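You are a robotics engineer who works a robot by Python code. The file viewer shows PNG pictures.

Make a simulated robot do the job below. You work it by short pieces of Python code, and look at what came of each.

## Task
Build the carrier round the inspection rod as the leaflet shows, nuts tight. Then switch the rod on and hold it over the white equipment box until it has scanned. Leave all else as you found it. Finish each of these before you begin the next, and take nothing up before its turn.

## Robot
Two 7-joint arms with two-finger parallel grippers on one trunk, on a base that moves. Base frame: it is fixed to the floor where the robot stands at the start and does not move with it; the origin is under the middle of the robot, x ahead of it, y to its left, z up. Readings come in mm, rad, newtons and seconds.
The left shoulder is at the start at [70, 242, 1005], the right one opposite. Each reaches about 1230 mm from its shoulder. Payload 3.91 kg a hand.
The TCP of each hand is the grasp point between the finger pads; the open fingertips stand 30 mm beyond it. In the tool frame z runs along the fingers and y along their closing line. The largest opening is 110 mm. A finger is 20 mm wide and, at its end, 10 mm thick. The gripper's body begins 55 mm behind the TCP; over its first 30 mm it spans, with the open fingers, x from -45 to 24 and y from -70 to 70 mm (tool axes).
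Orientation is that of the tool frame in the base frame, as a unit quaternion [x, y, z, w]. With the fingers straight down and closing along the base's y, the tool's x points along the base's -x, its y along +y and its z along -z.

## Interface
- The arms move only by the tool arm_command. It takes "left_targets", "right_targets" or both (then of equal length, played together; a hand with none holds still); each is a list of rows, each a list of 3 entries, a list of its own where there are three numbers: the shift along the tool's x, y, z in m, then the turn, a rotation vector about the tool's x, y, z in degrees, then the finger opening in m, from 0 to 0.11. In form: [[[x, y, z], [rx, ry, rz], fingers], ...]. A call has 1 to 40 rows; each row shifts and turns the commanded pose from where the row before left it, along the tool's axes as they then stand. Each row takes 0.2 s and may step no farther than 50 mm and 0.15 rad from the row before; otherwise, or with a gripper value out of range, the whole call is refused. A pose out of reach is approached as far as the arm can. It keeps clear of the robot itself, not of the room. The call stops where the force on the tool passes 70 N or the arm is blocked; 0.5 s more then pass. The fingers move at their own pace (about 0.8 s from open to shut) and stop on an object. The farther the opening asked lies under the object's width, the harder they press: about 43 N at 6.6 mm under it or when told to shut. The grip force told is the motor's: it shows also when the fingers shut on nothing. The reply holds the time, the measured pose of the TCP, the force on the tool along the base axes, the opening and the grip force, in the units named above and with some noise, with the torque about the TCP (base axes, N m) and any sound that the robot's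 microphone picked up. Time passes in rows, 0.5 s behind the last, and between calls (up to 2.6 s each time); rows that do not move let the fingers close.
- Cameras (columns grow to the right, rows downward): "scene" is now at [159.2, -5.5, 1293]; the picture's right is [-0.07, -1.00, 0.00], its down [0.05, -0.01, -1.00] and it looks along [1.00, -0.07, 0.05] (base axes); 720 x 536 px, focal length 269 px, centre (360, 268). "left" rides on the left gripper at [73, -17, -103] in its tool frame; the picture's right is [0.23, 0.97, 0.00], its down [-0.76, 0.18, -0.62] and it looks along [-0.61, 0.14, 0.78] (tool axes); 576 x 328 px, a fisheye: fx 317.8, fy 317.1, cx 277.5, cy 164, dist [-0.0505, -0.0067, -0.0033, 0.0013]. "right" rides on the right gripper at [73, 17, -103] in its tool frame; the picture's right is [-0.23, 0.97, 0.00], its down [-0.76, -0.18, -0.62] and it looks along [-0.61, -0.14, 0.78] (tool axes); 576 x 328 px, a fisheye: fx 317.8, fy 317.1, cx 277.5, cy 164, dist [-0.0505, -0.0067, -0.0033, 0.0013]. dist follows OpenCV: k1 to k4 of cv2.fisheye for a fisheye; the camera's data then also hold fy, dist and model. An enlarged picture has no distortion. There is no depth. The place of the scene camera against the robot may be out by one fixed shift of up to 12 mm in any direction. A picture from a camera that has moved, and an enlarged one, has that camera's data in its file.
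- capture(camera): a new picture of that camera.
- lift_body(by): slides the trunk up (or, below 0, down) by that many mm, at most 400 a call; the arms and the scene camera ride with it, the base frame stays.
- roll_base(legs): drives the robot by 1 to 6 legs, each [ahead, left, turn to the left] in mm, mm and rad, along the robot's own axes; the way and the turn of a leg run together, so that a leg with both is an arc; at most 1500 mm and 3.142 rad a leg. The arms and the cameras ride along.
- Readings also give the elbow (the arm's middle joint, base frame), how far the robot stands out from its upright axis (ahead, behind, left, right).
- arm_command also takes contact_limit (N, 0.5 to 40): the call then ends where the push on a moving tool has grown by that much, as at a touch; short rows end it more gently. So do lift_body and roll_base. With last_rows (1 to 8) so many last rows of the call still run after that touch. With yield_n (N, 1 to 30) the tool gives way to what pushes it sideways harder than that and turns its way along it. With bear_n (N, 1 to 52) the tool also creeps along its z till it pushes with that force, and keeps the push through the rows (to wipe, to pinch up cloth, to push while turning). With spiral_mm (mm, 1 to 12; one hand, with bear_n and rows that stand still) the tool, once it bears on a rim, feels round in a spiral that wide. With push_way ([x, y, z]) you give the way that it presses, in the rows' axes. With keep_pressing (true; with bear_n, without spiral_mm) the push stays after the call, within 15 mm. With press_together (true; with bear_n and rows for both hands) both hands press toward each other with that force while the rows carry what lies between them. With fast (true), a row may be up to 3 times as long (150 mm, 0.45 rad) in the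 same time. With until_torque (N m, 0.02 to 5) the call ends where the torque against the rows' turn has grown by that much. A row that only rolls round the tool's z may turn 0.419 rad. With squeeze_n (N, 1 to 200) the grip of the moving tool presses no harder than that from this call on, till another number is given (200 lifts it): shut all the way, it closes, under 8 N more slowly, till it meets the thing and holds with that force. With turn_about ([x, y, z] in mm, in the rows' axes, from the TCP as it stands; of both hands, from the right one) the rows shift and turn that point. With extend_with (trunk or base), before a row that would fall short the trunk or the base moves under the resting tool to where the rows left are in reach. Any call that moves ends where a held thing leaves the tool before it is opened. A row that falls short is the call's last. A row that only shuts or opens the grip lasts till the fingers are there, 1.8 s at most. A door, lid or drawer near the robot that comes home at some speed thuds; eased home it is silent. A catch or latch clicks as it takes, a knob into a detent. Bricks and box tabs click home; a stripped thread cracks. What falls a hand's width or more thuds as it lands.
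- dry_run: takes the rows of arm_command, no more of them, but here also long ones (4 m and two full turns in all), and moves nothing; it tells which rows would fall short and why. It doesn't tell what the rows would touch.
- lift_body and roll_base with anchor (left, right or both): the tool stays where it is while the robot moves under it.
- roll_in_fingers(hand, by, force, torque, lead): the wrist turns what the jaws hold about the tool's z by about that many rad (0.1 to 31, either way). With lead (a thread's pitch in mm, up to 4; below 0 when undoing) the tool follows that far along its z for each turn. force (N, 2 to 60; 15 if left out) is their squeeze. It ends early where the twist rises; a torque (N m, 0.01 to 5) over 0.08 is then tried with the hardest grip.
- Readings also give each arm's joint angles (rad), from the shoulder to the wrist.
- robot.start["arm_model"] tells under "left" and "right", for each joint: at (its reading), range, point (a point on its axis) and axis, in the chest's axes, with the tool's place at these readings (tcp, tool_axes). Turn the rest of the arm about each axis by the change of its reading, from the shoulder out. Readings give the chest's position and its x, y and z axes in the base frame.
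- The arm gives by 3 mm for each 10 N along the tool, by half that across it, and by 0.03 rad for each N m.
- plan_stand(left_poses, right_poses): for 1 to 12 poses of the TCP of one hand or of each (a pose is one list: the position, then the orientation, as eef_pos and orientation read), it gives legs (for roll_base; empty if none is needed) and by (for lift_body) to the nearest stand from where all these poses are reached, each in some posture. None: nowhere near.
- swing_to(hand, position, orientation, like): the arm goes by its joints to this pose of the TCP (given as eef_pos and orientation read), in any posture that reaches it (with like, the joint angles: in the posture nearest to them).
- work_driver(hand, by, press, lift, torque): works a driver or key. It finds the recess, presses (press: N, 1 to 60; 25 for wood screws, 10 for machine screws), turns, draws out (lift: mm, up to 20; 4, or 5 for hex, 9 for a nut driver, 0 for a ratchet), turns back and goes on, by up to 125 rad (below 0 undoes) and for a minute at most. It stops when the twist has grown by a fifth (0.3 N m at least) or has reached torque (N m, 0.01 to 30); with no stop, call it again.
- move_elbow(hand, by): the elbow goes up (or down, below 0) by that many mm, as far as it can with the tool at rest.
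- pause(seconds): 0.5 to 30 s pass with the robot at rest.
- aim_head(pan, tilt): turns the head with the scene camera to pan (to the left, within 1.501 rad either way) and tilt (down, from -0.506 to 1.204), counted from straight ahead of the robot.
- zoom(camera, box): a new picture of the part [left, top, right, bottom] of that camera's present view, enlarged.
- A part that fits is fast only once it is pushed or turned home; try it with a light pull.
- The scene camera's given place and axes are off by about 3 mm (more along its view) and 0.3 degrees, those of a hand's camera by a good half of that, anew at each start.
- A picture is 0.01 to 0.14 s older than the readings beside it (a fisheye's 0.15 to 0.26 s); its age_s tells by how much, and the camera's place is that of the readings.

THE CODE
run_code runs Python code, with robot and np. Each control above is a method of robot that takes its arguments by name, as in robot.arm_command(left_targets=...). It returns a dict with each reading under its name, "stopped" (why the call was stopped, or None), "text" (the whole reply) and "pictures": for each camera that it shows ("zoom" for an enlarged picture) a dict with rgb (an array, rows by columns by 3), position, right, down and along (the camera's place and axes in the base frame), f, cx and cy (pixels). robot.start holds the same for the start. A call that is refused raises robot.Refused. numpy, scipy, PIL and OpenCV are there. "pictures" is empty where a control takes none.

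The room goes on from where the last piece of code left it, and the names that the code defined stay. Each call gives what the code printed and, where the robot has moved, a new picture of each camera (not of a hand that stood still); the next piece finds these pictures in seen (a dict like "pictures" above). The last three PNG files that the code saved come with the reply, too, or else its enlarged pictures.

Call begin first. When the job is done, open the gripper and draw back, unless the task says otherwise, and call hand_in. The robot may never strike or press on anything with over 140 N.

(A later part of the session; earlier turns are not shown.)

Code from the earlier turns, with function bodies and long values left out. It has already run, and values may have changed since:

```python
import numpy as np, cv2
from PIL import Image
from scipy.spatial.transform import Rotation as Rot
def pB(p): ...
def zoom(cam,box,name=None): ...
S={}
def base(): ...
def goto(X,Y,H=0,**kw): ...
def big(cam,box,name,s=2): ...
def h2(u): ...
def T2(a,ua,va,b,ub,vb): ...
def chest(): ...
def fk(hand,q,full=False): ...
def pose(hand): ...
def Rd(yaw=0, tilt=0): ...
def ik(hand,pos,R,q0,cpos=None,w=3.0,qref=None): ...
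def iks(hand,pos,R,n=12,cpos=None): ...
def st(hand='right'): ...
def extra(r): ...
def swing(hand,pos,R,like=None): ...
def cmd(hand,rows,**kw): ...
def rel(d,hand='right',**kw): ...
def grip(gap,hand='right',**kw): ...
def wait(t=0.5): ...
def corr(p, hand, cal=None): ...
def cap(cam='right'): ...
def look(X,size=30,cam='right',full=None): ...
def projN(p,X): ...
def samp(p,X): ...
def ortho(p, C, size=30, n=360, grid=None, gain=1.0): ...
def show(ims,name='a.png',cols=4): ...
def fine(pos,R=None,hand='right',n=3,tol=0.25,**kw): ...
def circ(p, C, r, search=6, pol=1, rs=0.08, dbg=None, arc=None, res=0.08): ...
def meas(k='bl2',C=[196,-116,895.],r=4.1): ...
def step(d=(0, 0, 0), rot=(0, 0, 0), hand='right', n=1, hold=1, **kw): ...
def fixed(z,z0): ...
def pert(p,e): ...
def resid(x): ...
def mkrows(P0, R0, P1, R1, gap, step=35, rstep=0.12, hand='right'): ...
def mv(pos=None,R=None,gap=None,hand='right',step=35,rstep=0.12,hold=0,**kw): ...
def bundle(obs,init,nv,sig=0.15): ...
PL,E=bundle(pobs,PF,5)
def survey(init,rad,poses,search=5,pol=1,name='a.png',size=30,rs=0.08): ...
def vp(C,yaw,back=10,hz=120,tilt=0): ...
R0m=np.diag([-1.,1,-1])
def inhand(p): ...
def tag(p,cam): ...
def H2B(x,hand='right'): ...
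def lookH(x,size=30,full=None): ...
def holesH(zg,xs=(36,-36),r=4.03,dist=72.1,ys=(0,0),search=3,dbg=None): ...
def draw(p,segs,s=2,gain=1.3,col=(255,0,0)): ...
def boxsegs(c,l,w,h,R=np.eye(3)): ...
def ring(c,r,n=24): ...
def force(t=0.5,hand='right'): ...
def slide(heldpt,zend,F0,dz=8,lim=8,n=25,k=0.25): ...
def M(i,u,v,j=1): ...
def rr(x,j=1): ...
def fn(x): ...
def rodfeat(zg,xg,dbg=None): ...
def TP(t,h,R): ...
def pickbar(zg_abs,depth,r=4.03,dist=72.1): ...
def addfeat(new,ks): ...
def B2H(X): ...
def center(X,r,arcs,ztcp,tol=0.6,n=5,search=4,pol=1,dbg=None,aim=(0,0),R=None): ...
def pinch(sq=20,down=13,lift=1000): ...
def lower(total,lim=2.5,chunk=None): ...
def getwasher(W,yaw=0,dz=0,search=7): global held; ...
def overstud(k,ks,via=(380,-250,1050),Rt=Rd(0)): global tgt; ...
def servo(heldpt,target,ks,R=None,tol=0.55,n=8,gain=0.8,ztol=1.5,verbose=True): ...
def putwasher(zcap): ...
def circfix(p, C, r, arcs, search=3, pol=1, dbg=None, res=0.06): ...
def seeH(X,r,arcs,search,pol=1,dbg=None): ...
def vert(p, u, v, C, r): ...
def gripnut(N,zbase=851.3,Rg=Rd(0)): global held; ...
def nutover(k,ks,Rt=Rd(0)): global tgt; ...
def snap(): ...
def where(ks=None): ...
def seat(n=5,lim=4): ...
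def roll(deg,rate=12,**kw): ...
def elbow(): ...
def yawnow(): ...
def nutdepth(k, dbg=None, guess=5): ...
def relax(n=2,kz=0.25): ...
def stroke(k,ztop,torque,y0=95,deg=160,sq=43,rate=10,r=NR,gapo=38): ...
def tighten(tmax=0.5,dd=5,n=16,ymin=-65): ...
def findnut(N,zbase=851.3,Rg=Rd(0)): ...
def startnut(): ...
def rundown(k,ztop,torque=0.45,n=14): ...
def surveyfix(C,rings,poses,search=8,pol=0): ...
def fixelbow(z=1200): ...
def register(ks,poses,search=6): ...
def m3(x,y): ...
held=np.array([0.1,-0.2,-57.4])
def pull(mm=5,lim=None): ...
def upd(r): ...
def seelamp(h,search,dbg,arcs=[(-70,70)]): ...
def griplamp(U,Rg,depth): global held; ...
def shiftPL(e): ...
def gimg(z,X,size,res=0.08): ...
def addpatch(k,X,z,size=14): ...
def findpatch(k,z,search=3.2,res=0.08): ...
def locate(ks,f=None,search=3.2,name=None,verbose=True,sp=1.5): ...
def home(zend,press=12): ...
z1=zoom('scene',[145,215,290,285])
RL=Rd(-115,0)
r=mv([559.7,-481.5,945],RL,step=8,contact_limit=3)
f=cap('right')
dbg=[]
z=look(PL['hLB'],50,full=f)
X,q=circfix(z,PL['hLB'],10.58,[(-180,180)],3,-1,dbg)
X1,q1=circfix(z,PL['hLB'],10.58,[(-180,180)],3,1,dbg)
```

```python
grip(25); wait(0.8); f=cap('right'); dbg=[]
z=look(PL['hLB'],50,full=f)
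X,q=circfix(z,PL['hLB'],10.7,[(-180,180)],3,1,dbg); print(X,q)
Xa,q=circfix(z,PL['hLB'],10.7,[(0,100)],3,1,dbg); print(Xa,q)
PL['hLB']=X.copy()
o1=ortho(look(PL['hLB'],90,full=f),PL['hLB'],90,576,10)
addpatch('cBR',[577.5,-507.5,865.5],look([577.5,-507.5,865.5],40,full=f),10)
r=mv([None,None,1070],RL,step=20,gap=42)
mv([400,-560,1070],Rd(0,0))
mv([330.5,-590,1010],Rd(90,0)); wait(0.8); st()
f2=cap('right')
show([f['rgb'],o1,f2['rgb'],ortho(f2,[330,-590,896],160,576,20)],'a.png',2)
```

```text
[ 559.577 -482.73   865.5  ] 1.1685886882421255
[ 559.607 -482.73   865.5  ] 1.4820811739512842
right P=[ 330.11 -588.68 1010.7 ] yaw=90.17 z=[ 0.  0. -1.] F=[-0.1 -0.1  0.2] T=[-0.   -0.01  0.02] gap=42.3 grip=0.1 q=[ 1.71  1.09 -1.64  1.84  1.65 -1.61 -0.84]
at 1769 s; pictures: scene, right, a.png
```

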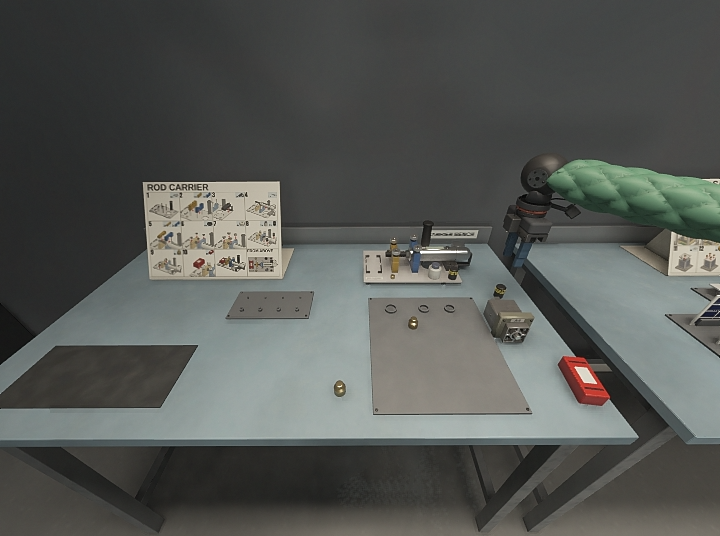

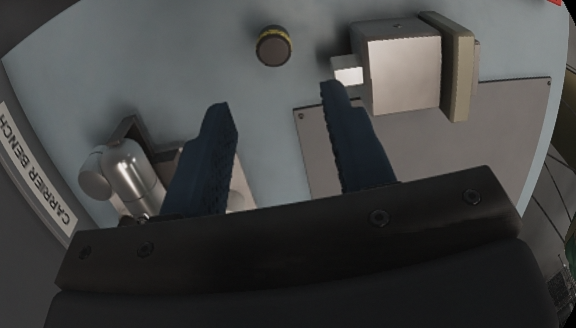

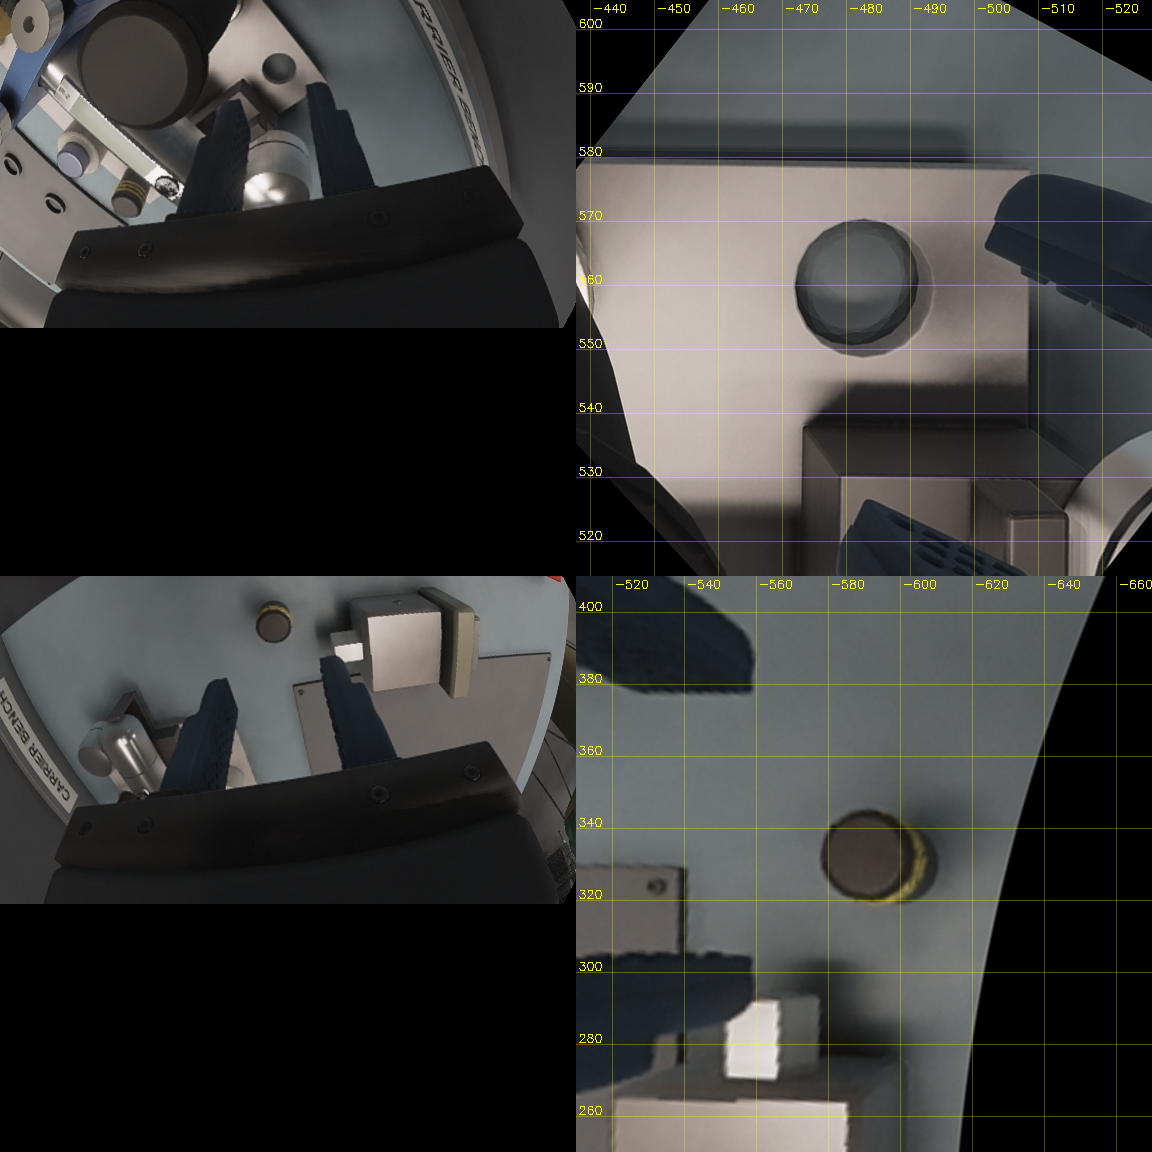

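```python
RG=Rd(0,0)
mv([332.5,-590.5,1010],RG,gap=42)
r=mv([332.5,-590.5,945],RG,step=15,contact_limit=3); print(r['stopped'])
ok=griplamp([332.5,-590.5],RG,12); print(ok,held); st()
```

```text
None
  seen [ -2.26   0.23 -47.8 ] 1.18
  seen [  1.79  -0.44 -19.  ] 1.12
  seen [ -0.89  -0.11 -16.5 ] 1.07
  seen [  0.51   0.84 -18.2 ] 1.09
  seen [ -0.54   0.27 -17.8 ] 1.07
right P=[ 332.51 -590.16  913.7 ] yaw=0.16 z=[ 0.001  0.006 -1.   ] F=[0.1 1.4 2.1] T=[ 0.04 -0.    0.02] gap=24.5 grip=33.9 q=[ 1.61  1.09 -1.7   1.83  1.57 -1.47  0.74]
held [ -0.87   0.42 -17.75] 1.3291163725861592
held [ -0.93  -0.57 -17.75] 1.3872423059259007
True [ -0.87  -0.15 -62.45]
right P=[ 334.14 -591.02 1000.6 ] yaw=0.16 z=[-0.002  0.006 -1.   ] F=[-0.5 -0.7 -0.7] T=[0.01 0.01 0.02] gap=24.5 grip=33.6 q=[ 1.71  1.09 -1.66  1.83  1.64 -1.58  0.73]
at 1786 s; pictures: scene, right, b.png
```

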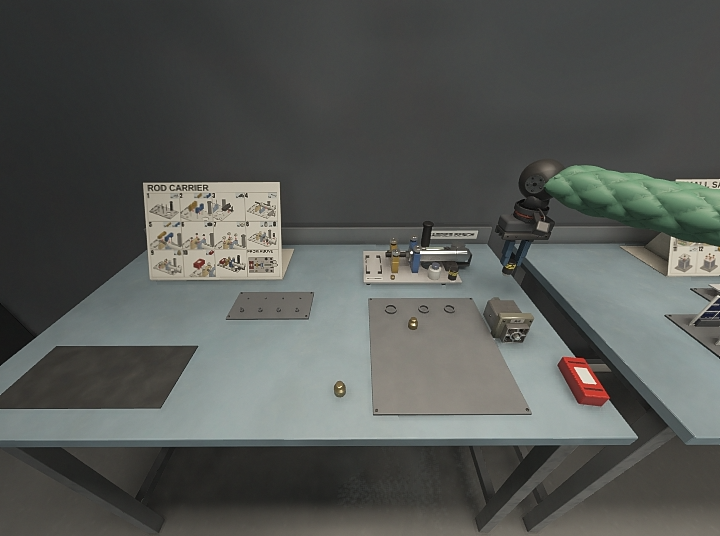

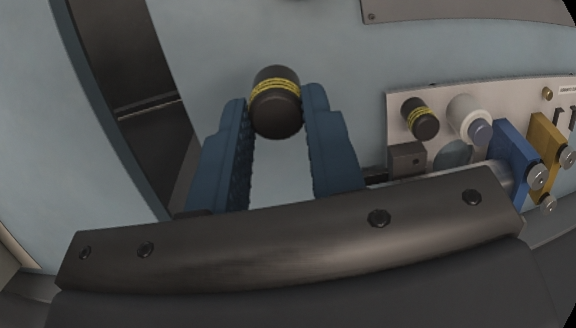

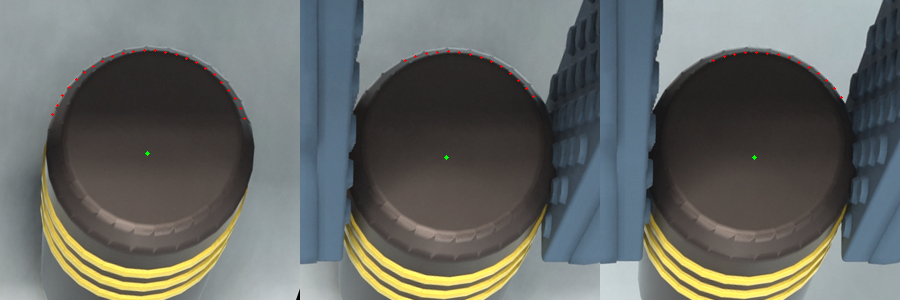

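```python
held=np.array([-0.6,-0.15,-62.45])
mv([None,None,1075],step=25); mv([555,-486,1075],RL)
tgt=np.array([PL['hLB'][0],PL['hLB'][1],865.5])
P=TP(tgt+[0,0,45],held,RL); r=mv(P,RL,step=15,contact_limit=3); print(r['stopped'])
def holeerr(X,r,arcs,dbg=None,search=3,pol=1):
    wait(0.6); f=cap('right'); X2,q=circfix(look(X,50,full=f),X,r,arcs,search,pol,dbg)
    p=f['toolP']+f['toolR']@R0m@held
    return X2-p,q,f
dbg=[]
for zt in (25,9,9,9,9):
    e,q,f=holeerr(tgt,10.7,[(5,100)],dbg,4); print(e.round(2),round(q,2))
    if q<0.6: break
    if zt==9 and abs(e[2]+zt)<1.5 and np.hypot(*e[:2])<0.5: break
    rot=np.degrees(Rot.from_matrix(RL@pose('right')[1].T).as_rotvec()); rot[np.abs(rot)<0.35]=0
    d=np.array([e[0]*0.8,e[1]*0.8,e[2]+zt]); r=step(d,rot,n=int(np.linalg.norm(d)//4+1),contact_limit=3)
    if r['stopped']: print('stopped'); break
st(); show(dbg,'a.png',5)
```

```text
None
[  3.31  -0.39 -46.85] 1.36
[ -1.9    0.05 -25.25] 1.29
[-0.42 -0.43 -8.35] 1.1
[-0.65  0.44 -8.15] 1.09
[ 0.16  0.15 -9.15] 1.12
right P=[ 559.26 -482.36  937.1 ] yaw=-115.10 z=[-0.002 -0.006 -1.   ] F=[ 0.3  0.5 -0.7] T=[-0.02  0.01  0.02] gap=24.5 grip=34.3 q=[ 1.63  0.62 -1.72  1.2   1.66 -1.48  2.58]
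at 1803 s; pictures: scene, right, a.png
```

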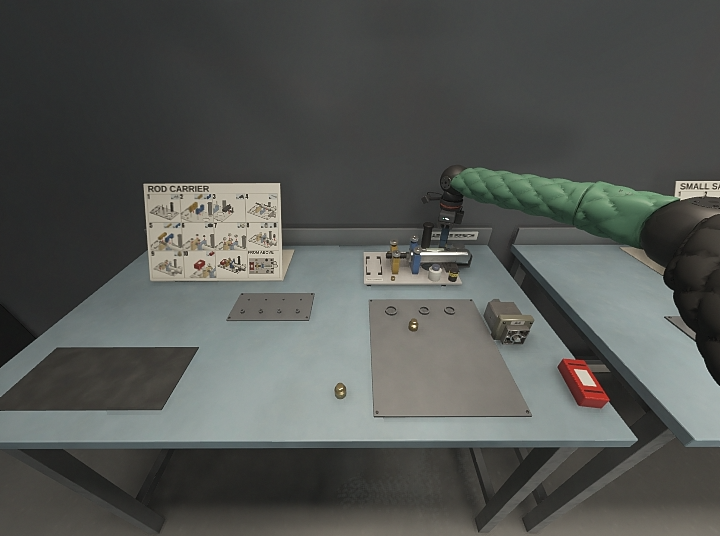

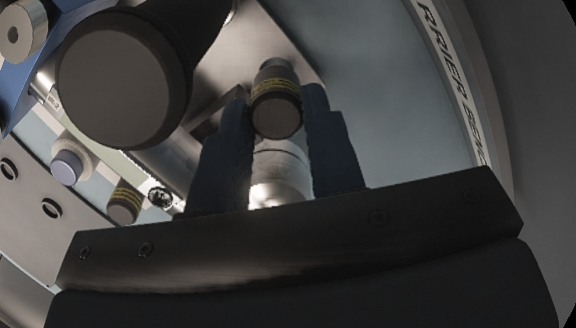

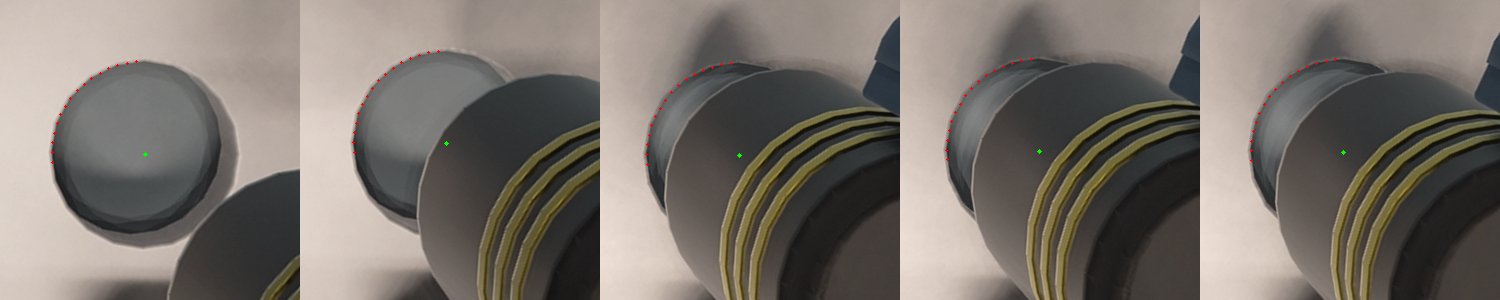

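```python
F0=force(); print(F0)
lower(15,2.5)
print(H2B(held))
if H2B(held)[2]<863.5:
    ok=home(857); print(ok)
st()
```

```text
[ 0.423 -0.736 -0.8  ]
  low [ 558.91 -482.98  860.85] True [ 0.4  2.3 -1.1]
[ 558.908 -482.982  860.849]
  z 861.1 [ 558.6 -483. ] F [1.2 3.4 0.6]
  SOUND: heard: snap
  z 857.2 [ 559. -482.] F [ 6.3 -0.1 -0.2]
  z 857.2 [ 558.9 -482.1] F [-2.6 -0.2  0.7]
slide True [ 558.933 -482.081  857.248]
pressed [ 558.959 -481.985  857.248] [-2.676 -3.006 11.2  ]
    [ 559.1 -482.   857.1] [-2.8 -2.   2.6]
    [ 559.1 -482.   857.1] [-0.9 -1.6  0.4]
    [ 559.1 -482.   857.1] [-1.9 -0.6 -1.7]
    [ 559.1 -482.   857.1] [-1.1 -0.4 -3.2]
    [ 559.1 -482.   857.1] [-1.  -0.3 -4.3]
True
right P=[ 559.14 -482.43  919.6 ] yaw=-114.98 z=[-0.003 -0.003 -1.   ] F=[-1.3 -0.3 -2.5] T=[-0.07 -0.06 -0.03] gap=24.5 grip=34.0 q=[ 1.61  0.62 -1.71  1.2   1.64 -1.47  2.58]
at 1819 s; pictures: scene, right
```

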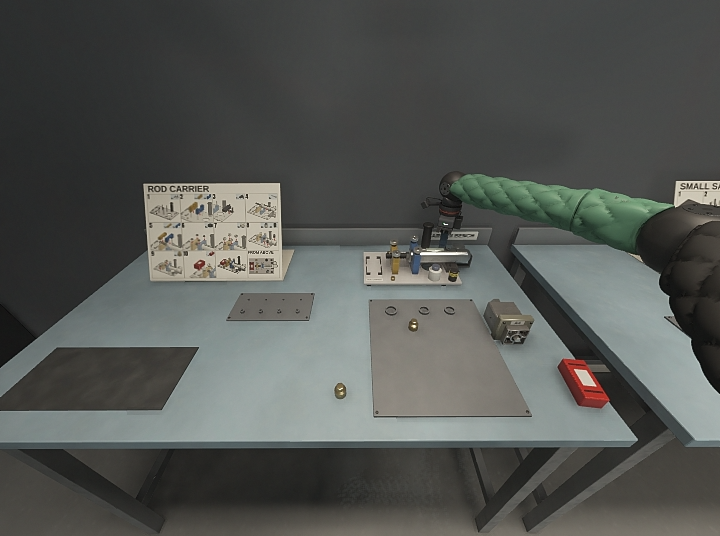

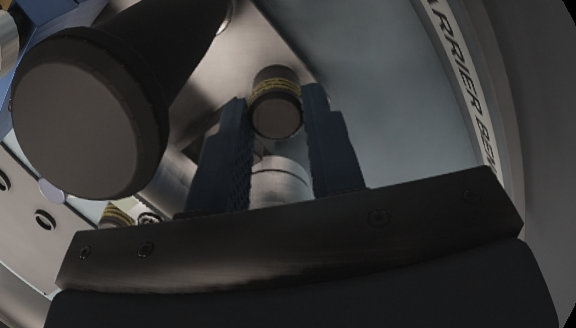

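```python
grip(35)
r=mv([None,None,960],step=8,contact_limit=4); print(r['stopped'])
r=mv([None,None,1070],RL,step=20); wait(0.5)
fA=cap('right')
mv([430,-290,1070],Rd(0,0),gap=60)
ims=[fA['rgb']]
C1=np.array([218,-327,875.])
mv([175,-327,960],Rd(0,35),gap=60); wait(0.6); st(); fB=cap('right'); zB=look(C1,45,full=fB)
mv([218,-327,950],Rd(0,0)); wait(0.6); fC=cap('right'); zC=look(C1,45,full=fC)
show([fA['rgb'],fB['rgb'],zB['rgb'],zC['rgb']],'a.png',2)
```

```text
None
right P=[ 174.11 -328.3   957.4 ] yaw=0.18 z=[ 0.575 -0.001 -0.818] F=[ 0.2 -0.1 -0.3] T=[-0.03 -0.    0.  ] gap=60.2 grip=0.1 q=[ 1.63  0.87 -1.74  2.46  0.89 -1.49  1.64]
at 1833 s; pictures: scene, right, a.png
```

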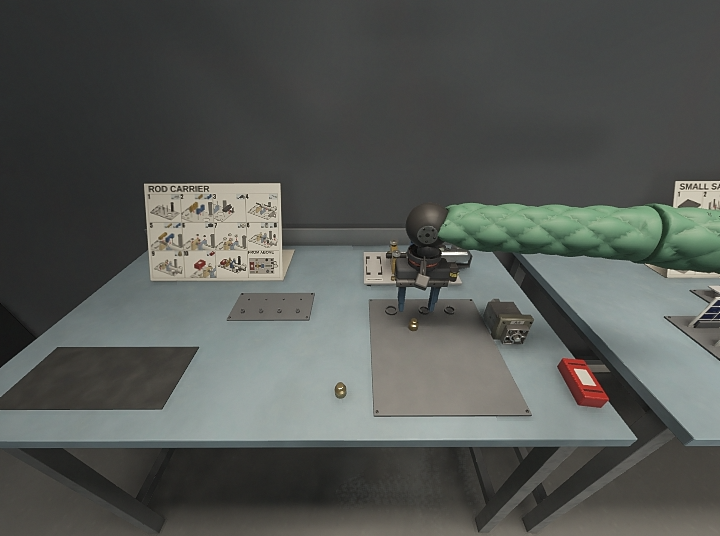

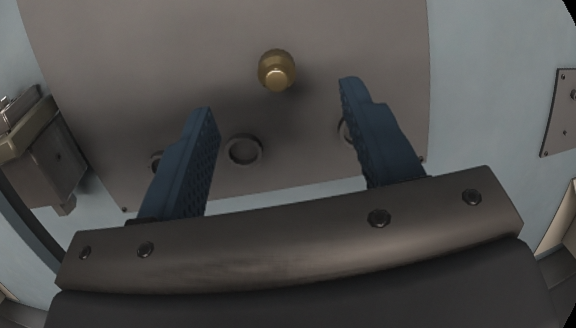

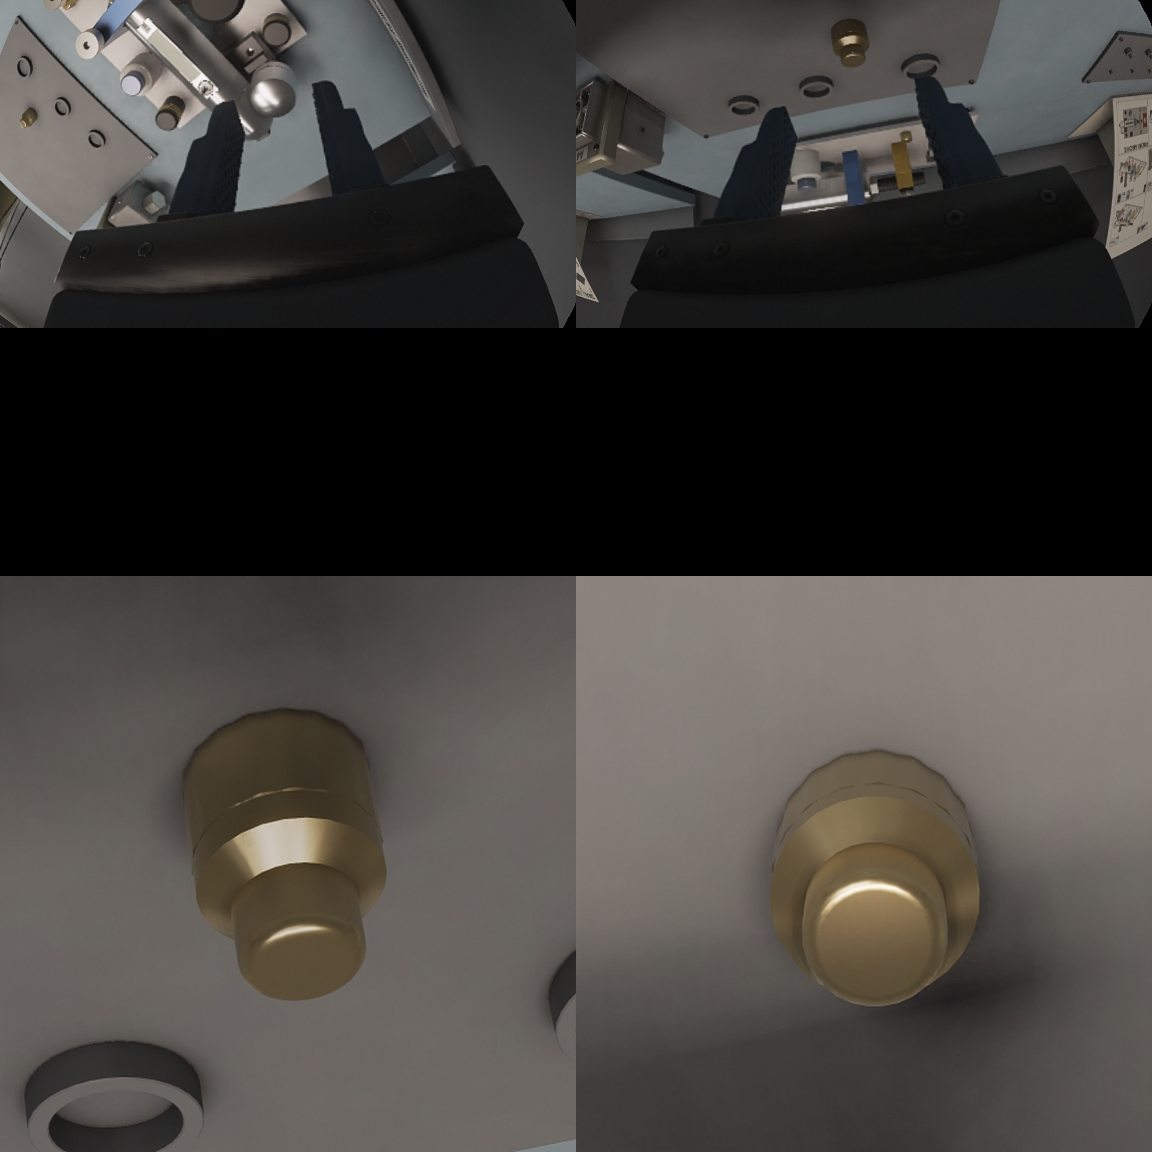

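```python
ims=[]
for z in (855.5,873,885):
    ims+= [ortho(zB,[218,-327,z],40,400,5,1.5),ortho(zC,[218,-327,z],40,400,5,1.3)]
show([ims[i] for i in (0,2,4,1,3,5)],'a.png',3)
print(zB['position'],zC['position'])
```

```text
[  55.71  -312.163 1002.1  ] [ 148.88  -309.178 1057.329]
at 1833 s; pictures: a.png
```

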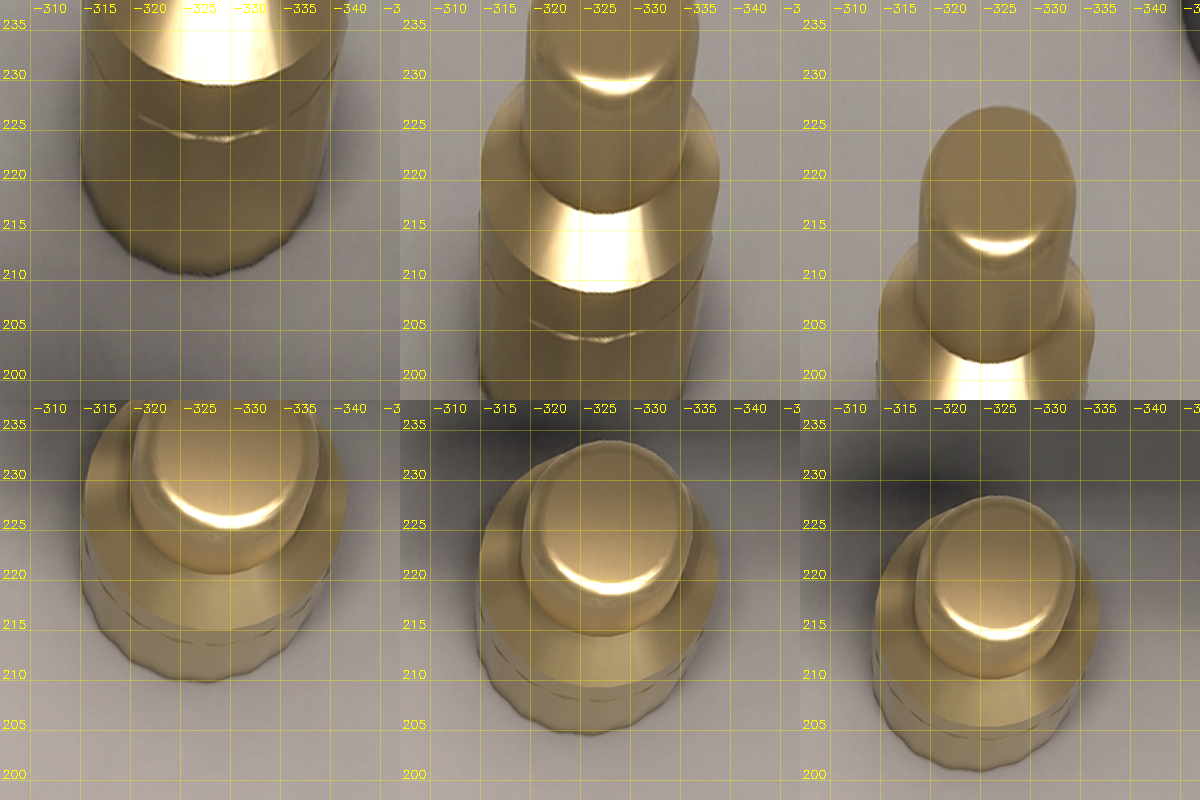

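```python
mv([None,None,1020],Rd(0,0),gap=16)
RC=Rd(-15,0); ims=[]; FS={}
for k in ('brF','brB'):
    mv([PL[k][0],PL[k][1],1020],RC)
    r=mv([PL[k][0],PL[k][1],955],RC,step=12,contact_limit=3); print(r['stopped']); wait(0.7)
    f=cap('right'); z=look(PL[k],45,full=f); FS[k]=(f,z); st()
    ims+=[ortho(look(PL[k],90,full=f),[PL[k][0],PL[k][1],865.5],90,480,10),ortho(z,PL[k],30,480,5),ortho(z,[PL[k][0],PL[k][1],865.5],30,480,5)]
    mv([None,None,1020],RC,step=25)
show(ims,'a.png',3)
```

```text
None
right P=[ 416.46 -291.62  956.  ] yaw=-14.95 z=[-0.001  0.002 -1.   ] F=[-0.4 -0.8 -0.1] T=[-0.03 -0.    0.01] gap=16.3 grip=0.0 q=[ 1.63  0.58 -1.66  1.63  1.61 -1.5   1.3 ]
None
right P=[ 564.44 -297.51  956.7 ] yaw=-14.95 z=[-0.001  0.002 -1.   ] F=[-0.4 -0.2 -0.4] T=[ 0.03  0.   -0.02] gap=16.3 grip=0.1 q=[ 1.61  0.4  -1.64  1.16  1.62 -1.52  1.01]
at 1847 s; pictures: scene, right, a.png
```

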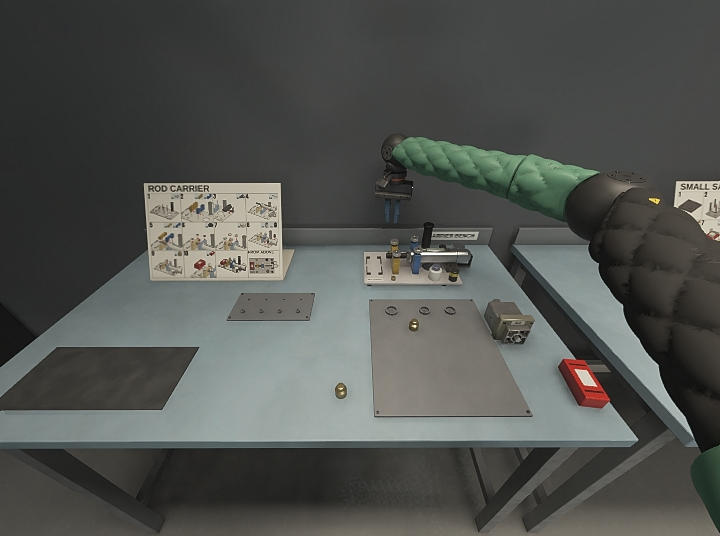

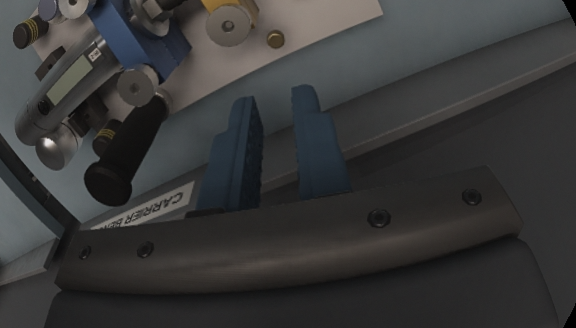

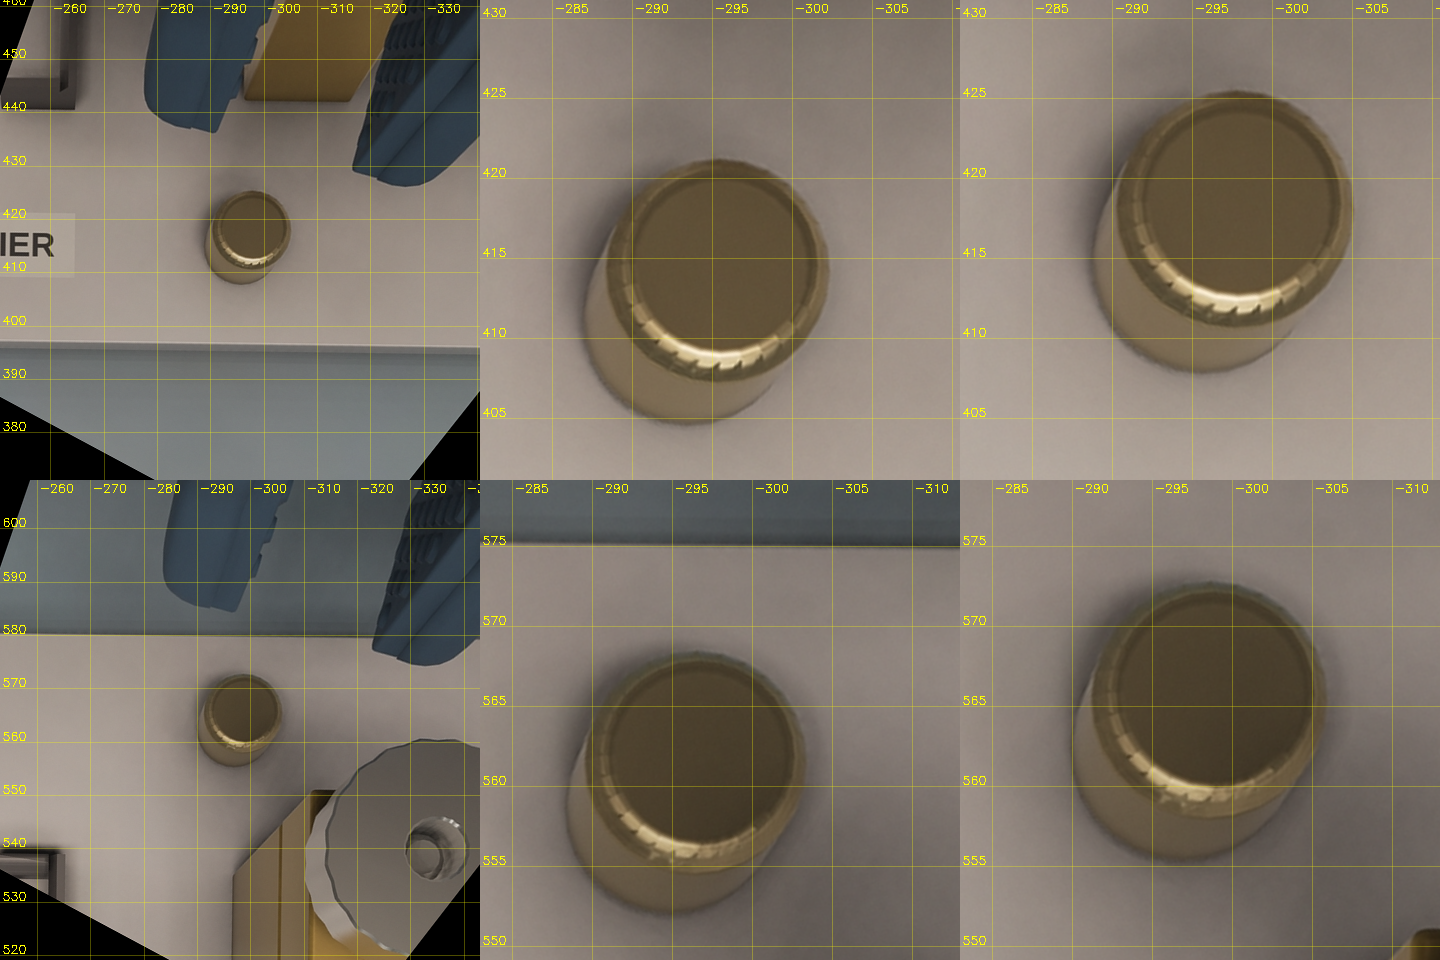

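```python
dbg=[]
for k,X0 in (('brF',[414.8,-295.7,865.5]),('brB',[562.3,-297,865.5])):
    f,z=FS[k]
    for pol in (0,1):
        X,q=circfix(z,X0,7.0,[(90,215)],3,pol,dbg); print(k,pol,X.round(2),round(q,2))
    PL[k+'0']=X.copy()
    X,q=circfix(z,[X0[0],X0[1],875.7],7.0,[(-110,50)],3,1,dbg); print(k,'top',X.round(2),round(q,2))
mv([221.5,-327,1020],Rd(0,0),gap=34)
r=mv([221.5,-327,935],Rd(0,0),step=20,contact_limit=3); wait(0.6)
def seecap(h,search,dbg):
    # h: base centre in hand frame; near arc of the base rim
    p=lookH(np.array(h)+[0,0,12],55)
    X,q=circfix(p,np.array(h,float),12.0,[(115,225)],search,1,dbg)
    X2,q2=circfix(p,X+[0,0,27.6],7.8,[(-55,35)],search,0,dbg)
    return X,q,X2,q2
print(seecap(B2H([221.5,-327,855.5]),4,dbg))
show(dbg,'a.png',4)
```

```text
brF 0 [ 414.79 -295.68  865.5 ] 1.02
brF 1 [ 417.67 -297.45  865.5 ] 0.9
brF top [ 414.58 -295.53  875.7 ] 0.9
brB 0 [ 562.38 -296.92  865.5 ] 0.94
brB 1 [ 562.2  -296.86  865.5 ] 0.73
brB top [ 561.99 -296.71  875.7 ] 0.8
(array([  1.712,   2.409, -79.3  ]), np.float64(0.9269895145521414), array([  1.652,   2.439, -51.7  ]), np.float64(1.6055293810372506))
at 1855 s; pictures: scene, right, a.png
```

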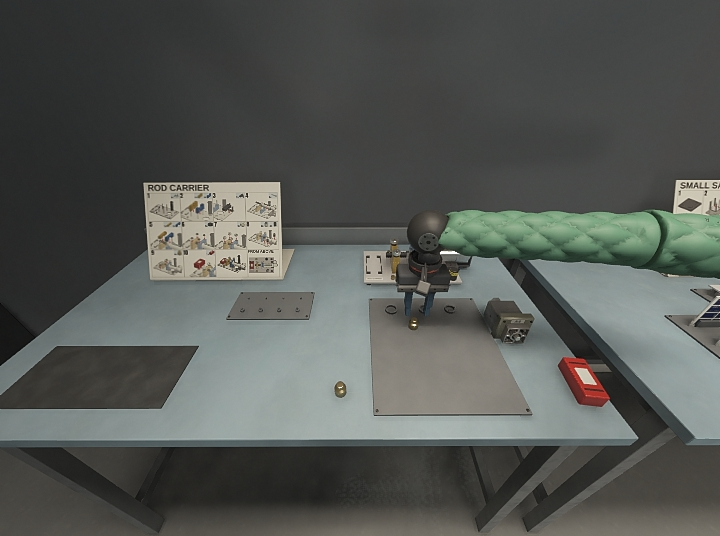

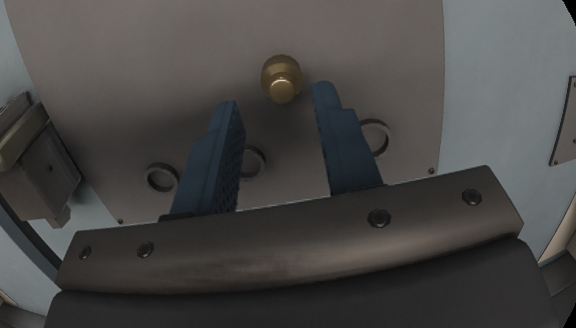

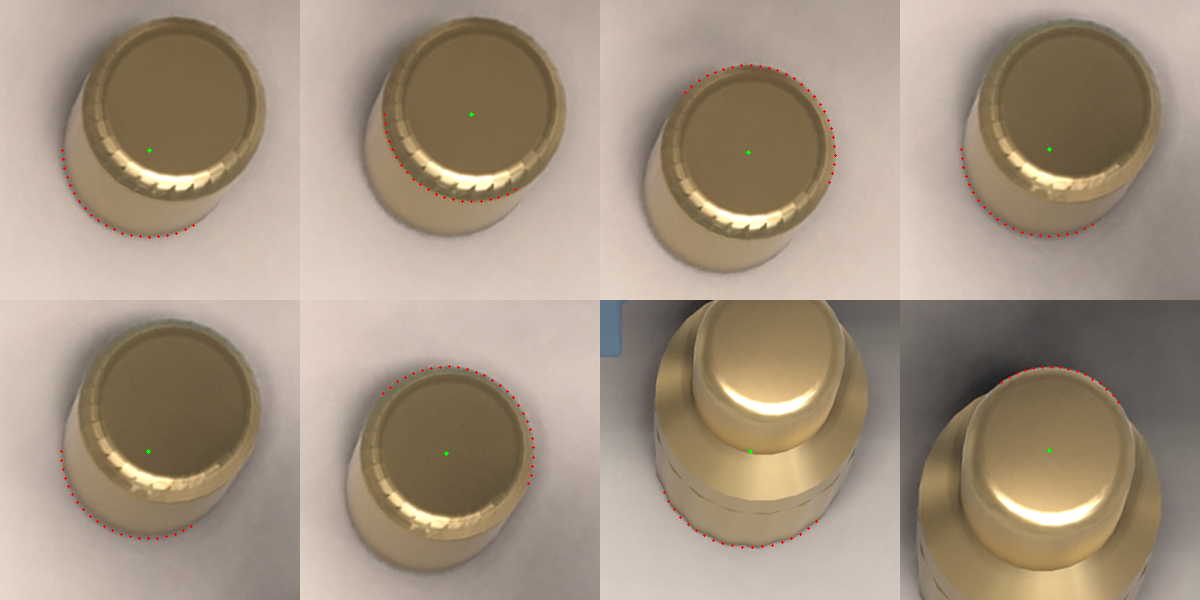

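```python
PL['brF']=np.array([414.79,-295.68,865.5]); PL['brB']=np.array([562.38,-296.92,865.5])
def gripcap(U,zb):
    global held
    U=np.array([U[0],U[1],zb]); dbg=[]; zt=zb+50.5
    for i in range(6):
        wait(0.5); h,q,h2,q2=seecap(B2H(U),4 if i==0 else 3,dbg); U[:2]=H2B(h)[:2]; P,R=pose('right'); print('  seen',h.round(2),round(q,2),h2.round(2),round(q2,2))
        d=R@R0m@np.array([h[0],h[1],0]); d[2]=zt-P[2]
        if np.hypot(*d[:2])<0.8 and abs(d[2])<1.0: break
        r=step(d*[0.8,0.8,1],n=int(np.linalg.norm(d)//6+1),contact_limit=3)
        if r['stopped']: show(dbg); return False
    grip(0,squeeze_n=35); wait(0.5); st(); z=(h[2]+zb-pose('right')[0][2])/2
    h,q,h2,q2=seecap([0,0,z],2.5,dbg); print('held',h,q,h2,q2)
    step((0,0,6),n=3); mv([None,None,960],step=25); wait(0.5)
    h3,q,h4,q2=seecap([0,0,z],2.5,dbg); print('held',h3,q,h4,q2)
    held=h3.copy(); show(dbg[-4:],'b.png'); return 12<S['right_finger_gap']<18
ok=gripcap(H2B([1.7,2.4,-79.3]),855.5); print(ok,held); st()
```

```text
seen [  1.67   2.43 -79.3 ] 0.93 [  1.64   2.46 -51.7 ] 1.61
  seen [  3.65  -1.46 -51.2 ] 0.92 [  3.7   -1.47 -23.6 ] 1.7
  seen [  1.12  -0.55 -50.1 ] 0.92 [  1.26  -0.59 -22.5 ] 1.68
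  seen [ -1.7   0.4 -50.5] 0.91 [ -1.59   0.39 -22.9 ] 1.7
  seen [  0.09   1.08 -49.4 ] 0.92 [ -0.01   1.1  -21.8 ] 1.66
  seen [ -0.52   0.17 -50.6 ] 0.91 [ -0.38   0.1  -23.  ] 1.67
right P=[ 222.28 -327.53  906.6 ] yaw=-0.32 z=[-0.003  0.008 -1.   ] F=[ 1.  -0.4  1.5] T=[ 0.05  0.02 -0.01] gap=14.2 grip=32.4 q=[ 1.6   0.8  -1.71  2.12  1.53 -1.45  1.31]
held [ -0.54  -0.45 -50.85] 0.9133984639794389 [ -0.45  -0.18 -23.25] 1.824546509033563
held [ -1.83  -0.18 -50.85] 0.21826186188384594 [ -0.48  -0.15 -23.25] 1.3017494312089988
True [ -1.83  -0.18 -50.85]
right P=[ 220.38 -326.5   960.3 ] yaw=-0.32 z=[-0.004  0.005 -1.   ] F=[-0.4  0.7 -0.2] T=[ 0.02 -0.01  0.  ] gap=14.2 grip=32.8 q=[ 1.66  0.81 -1.66  2.13  1.6  -1.51  1.31]
at 1866 s; pictures: scene, right, b.png
```

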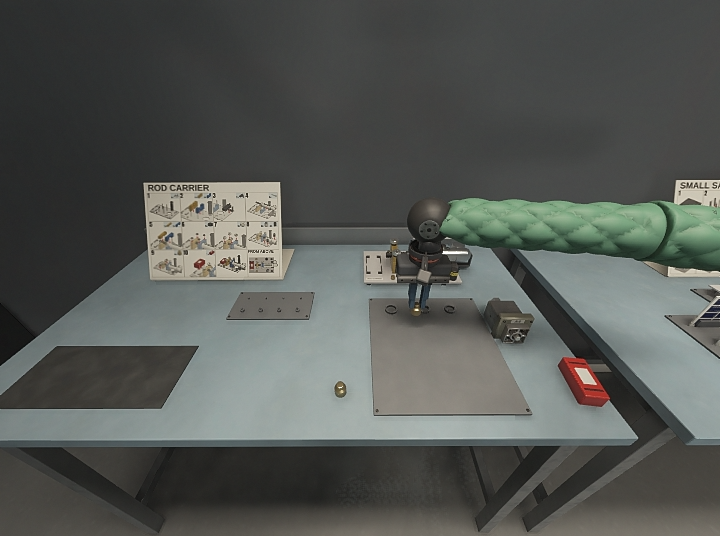

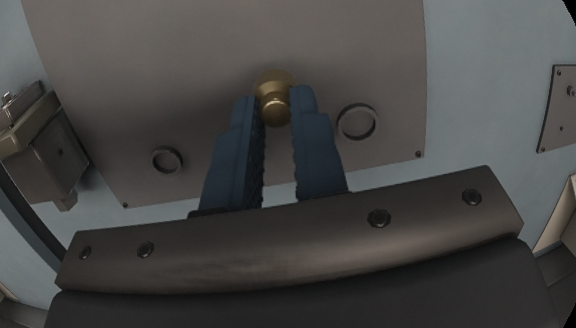

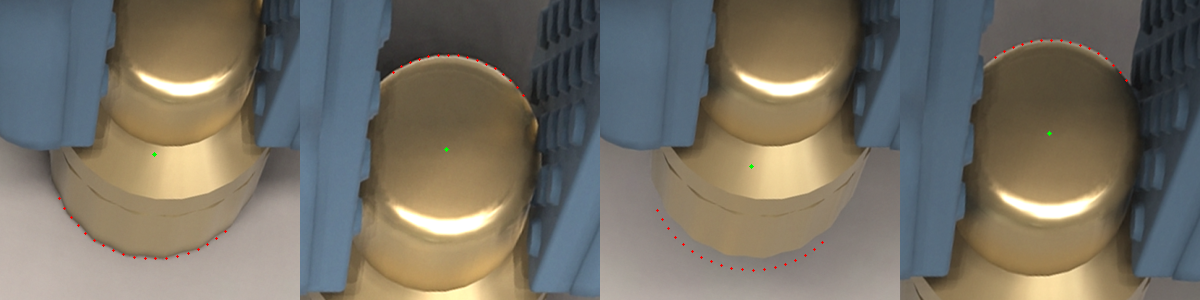

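```python
held=np.array([-0.5,-0.2,-50.85])
def tohole(tgt,R,r,arcs,zs,pol,search=3.5,tol=0.5):
    dbg=[]; ok=False
    for zt in zs:
        e,q,f=holeerr(tgt,r,arcs,dbg,search,pol); print(e.round(2),round(q,2))
        if q<0.55: break
        if zt==zs[-1] and abs(e[2]+zt)<1.5 and np.hypot(*e[:2])<tol: ok=True; break
        rot=np.degrees(Rot.from_matrix(R@pose('right')[1].T).as_rotvec()); rot[np.abs(rot)<0.35]=0
        d=np.array([e[0]*0.75,e[1]*0.75,e[2]+zt]); rr=step(d,rot,n=int(np.linalg.norm(d)//4+1),contact_limit=3); search=2.5
        if rr['stopped']: print('stopped'); break
    show(dbg,'a.png',5); return ok
mv([None,None,1040],step=25)
tgt=PL['brB'].copy()
P=TP(tgt+[0,0,45],held,RC); mv([P[0],P[1],1040],RC)
r=mv(P,RC,step=15,contact_limit=3); print(r['stopped'])
print(tohole(tgt,RC,7.0,[(95,210)],(30,22,22,22,22,22),0)); st()
```

```text
None
[  0.64  -0.   -49.05] 0.96
[  0.1    1.54 -30.25] 0.95
[ -1.22   0.1  -23.65] 0.95
[ -0.57  -0.72 -21.45] 0.97
[ -0.3    0.52 -20.35] 0.96
[ -0.91  -0.44 -23.85] 0.97
False
right P=[ 563.4  -299.82  939.  ] yaw=-14.95 z=[ 0.001 -0.002 -1.   ] F=[-0.1 -0.6 -0.3] T=[-0.02 -0.01  0.  ] gap=14.2 grip=33.2 q=[ 1.6   0.4  -1.66  1.16  1.62 -1.5   1.01]
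at 1883 s; pictures: scene, right, a.png
```

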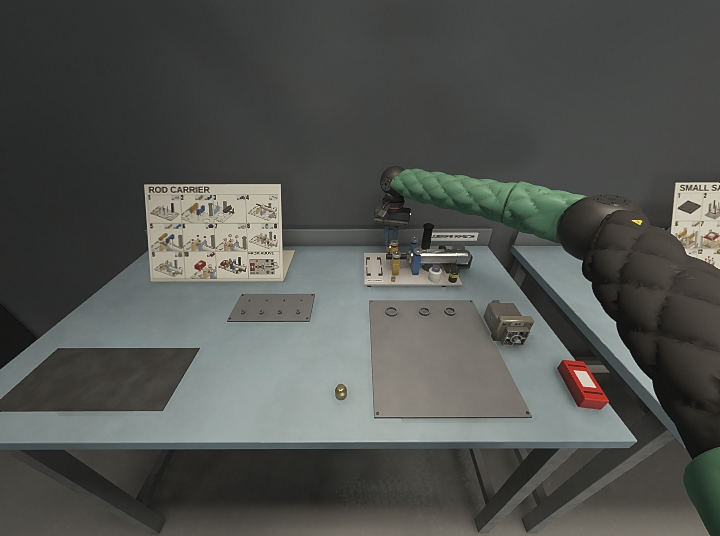

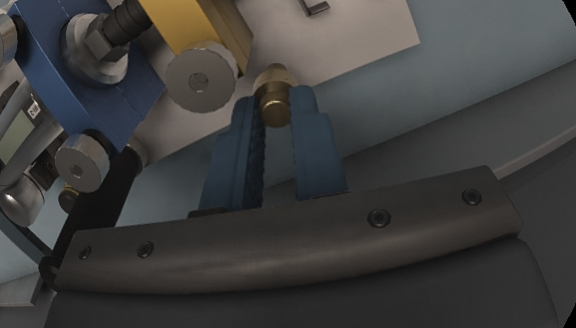

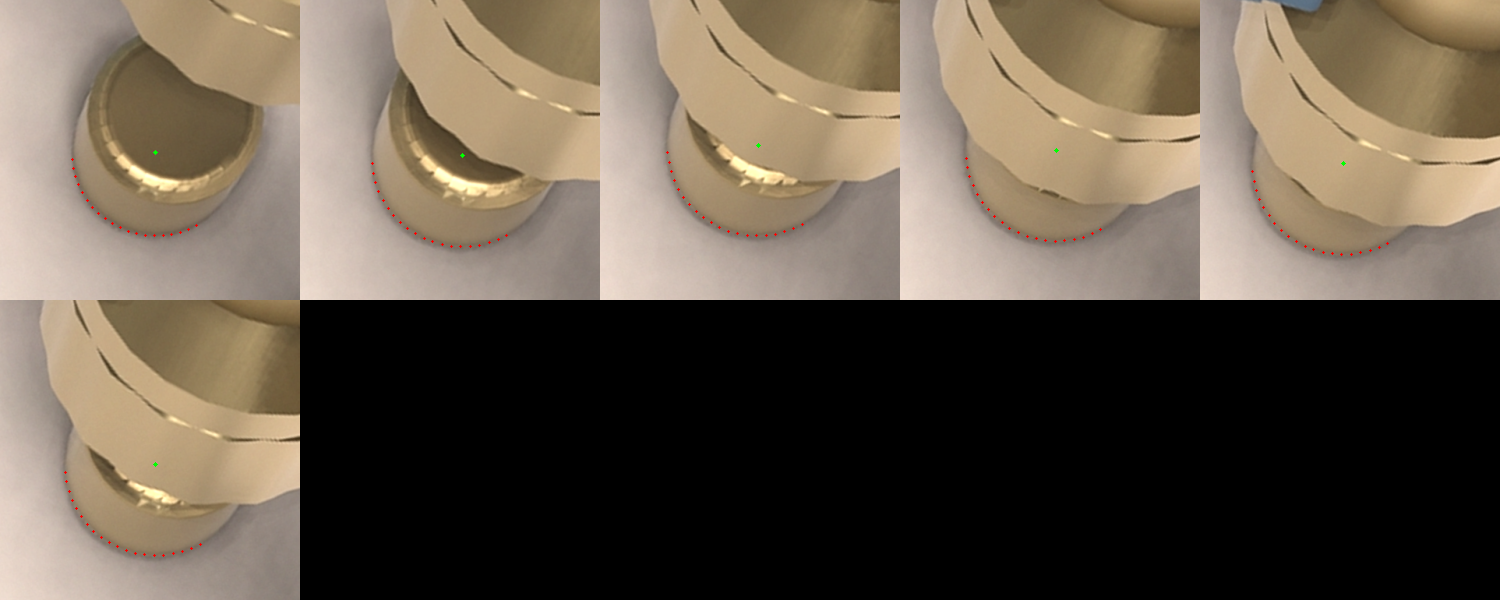

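```python
ok=tohole(tgt,RC,7.0,[(110,195)],(18,18,18,18,18),0,2.5,0.65); print(ok)
F0=force(); print(F0)
lower(12,2.5)
print(H2B(held))
if H2B(held)[2]<874.5:
    ok=home(865.5); print(ok)
st()
```

```text
[  0.83   0.98 -22.95] 1.0
[  0.97   0.47 -17.55] 1.02
[  0.16  -0.19 -16.15] 1.02
[  0.55  -0.43 -18.65] 1.01
[ -0.46  -0.5  -18.25] 1.01
False
[-0.237  0.271  0.4  ]
  low [ 561.85 -295.2   871.35] False [ 0.  -0.6 -1.1]
[ 561.853 -295.202  871.351]
  z 871.4 [ 561.8 -295.2] F [ 0.4 -0.   0.5]
  z 865.2 [ 563.1 -296.4] F [ 0.7 -0.9 -0.5]
  z 863.7 [ 561.7 -298.1] F [ 0.4 -0.2 -0.8]
  z 863.5 [ 564.6 -297.7] F [ 0.1 -0.   2. ]
slide True [ 564.616 -297.738  863.451]
  SOUND: heard: snap
  >> heard: snap
pressed [ 564.092 -297.76   863.351] [-5.701 -0.014 10.5  ]
    [ 564.  -297.7  863.4] [-5.6  0.7  2.9]
    [ 564.  -297.7  863.4] [-4.5 -0.4  0.2]
    [ 564.  -297.9  863.4] [-4.2  0.  -1.7]
    [ 564.  -297.9  863.4] [-4.2 -0.7 -5.9]
True
right P=[ 564.77 -297.81  914.2 ] yaw=-14.79 z=[-0.004 -0.    -1.   ] F=[-3.4  1.  -4. ] T=[ 0.08  0.06 -0.04] gap=14.2 grip=32.9 q=[ 1.57  0.4  -1.65  1.15  1.6  -1.49  1.01]
at 1905 s; pictures: scene, right, a.png
```

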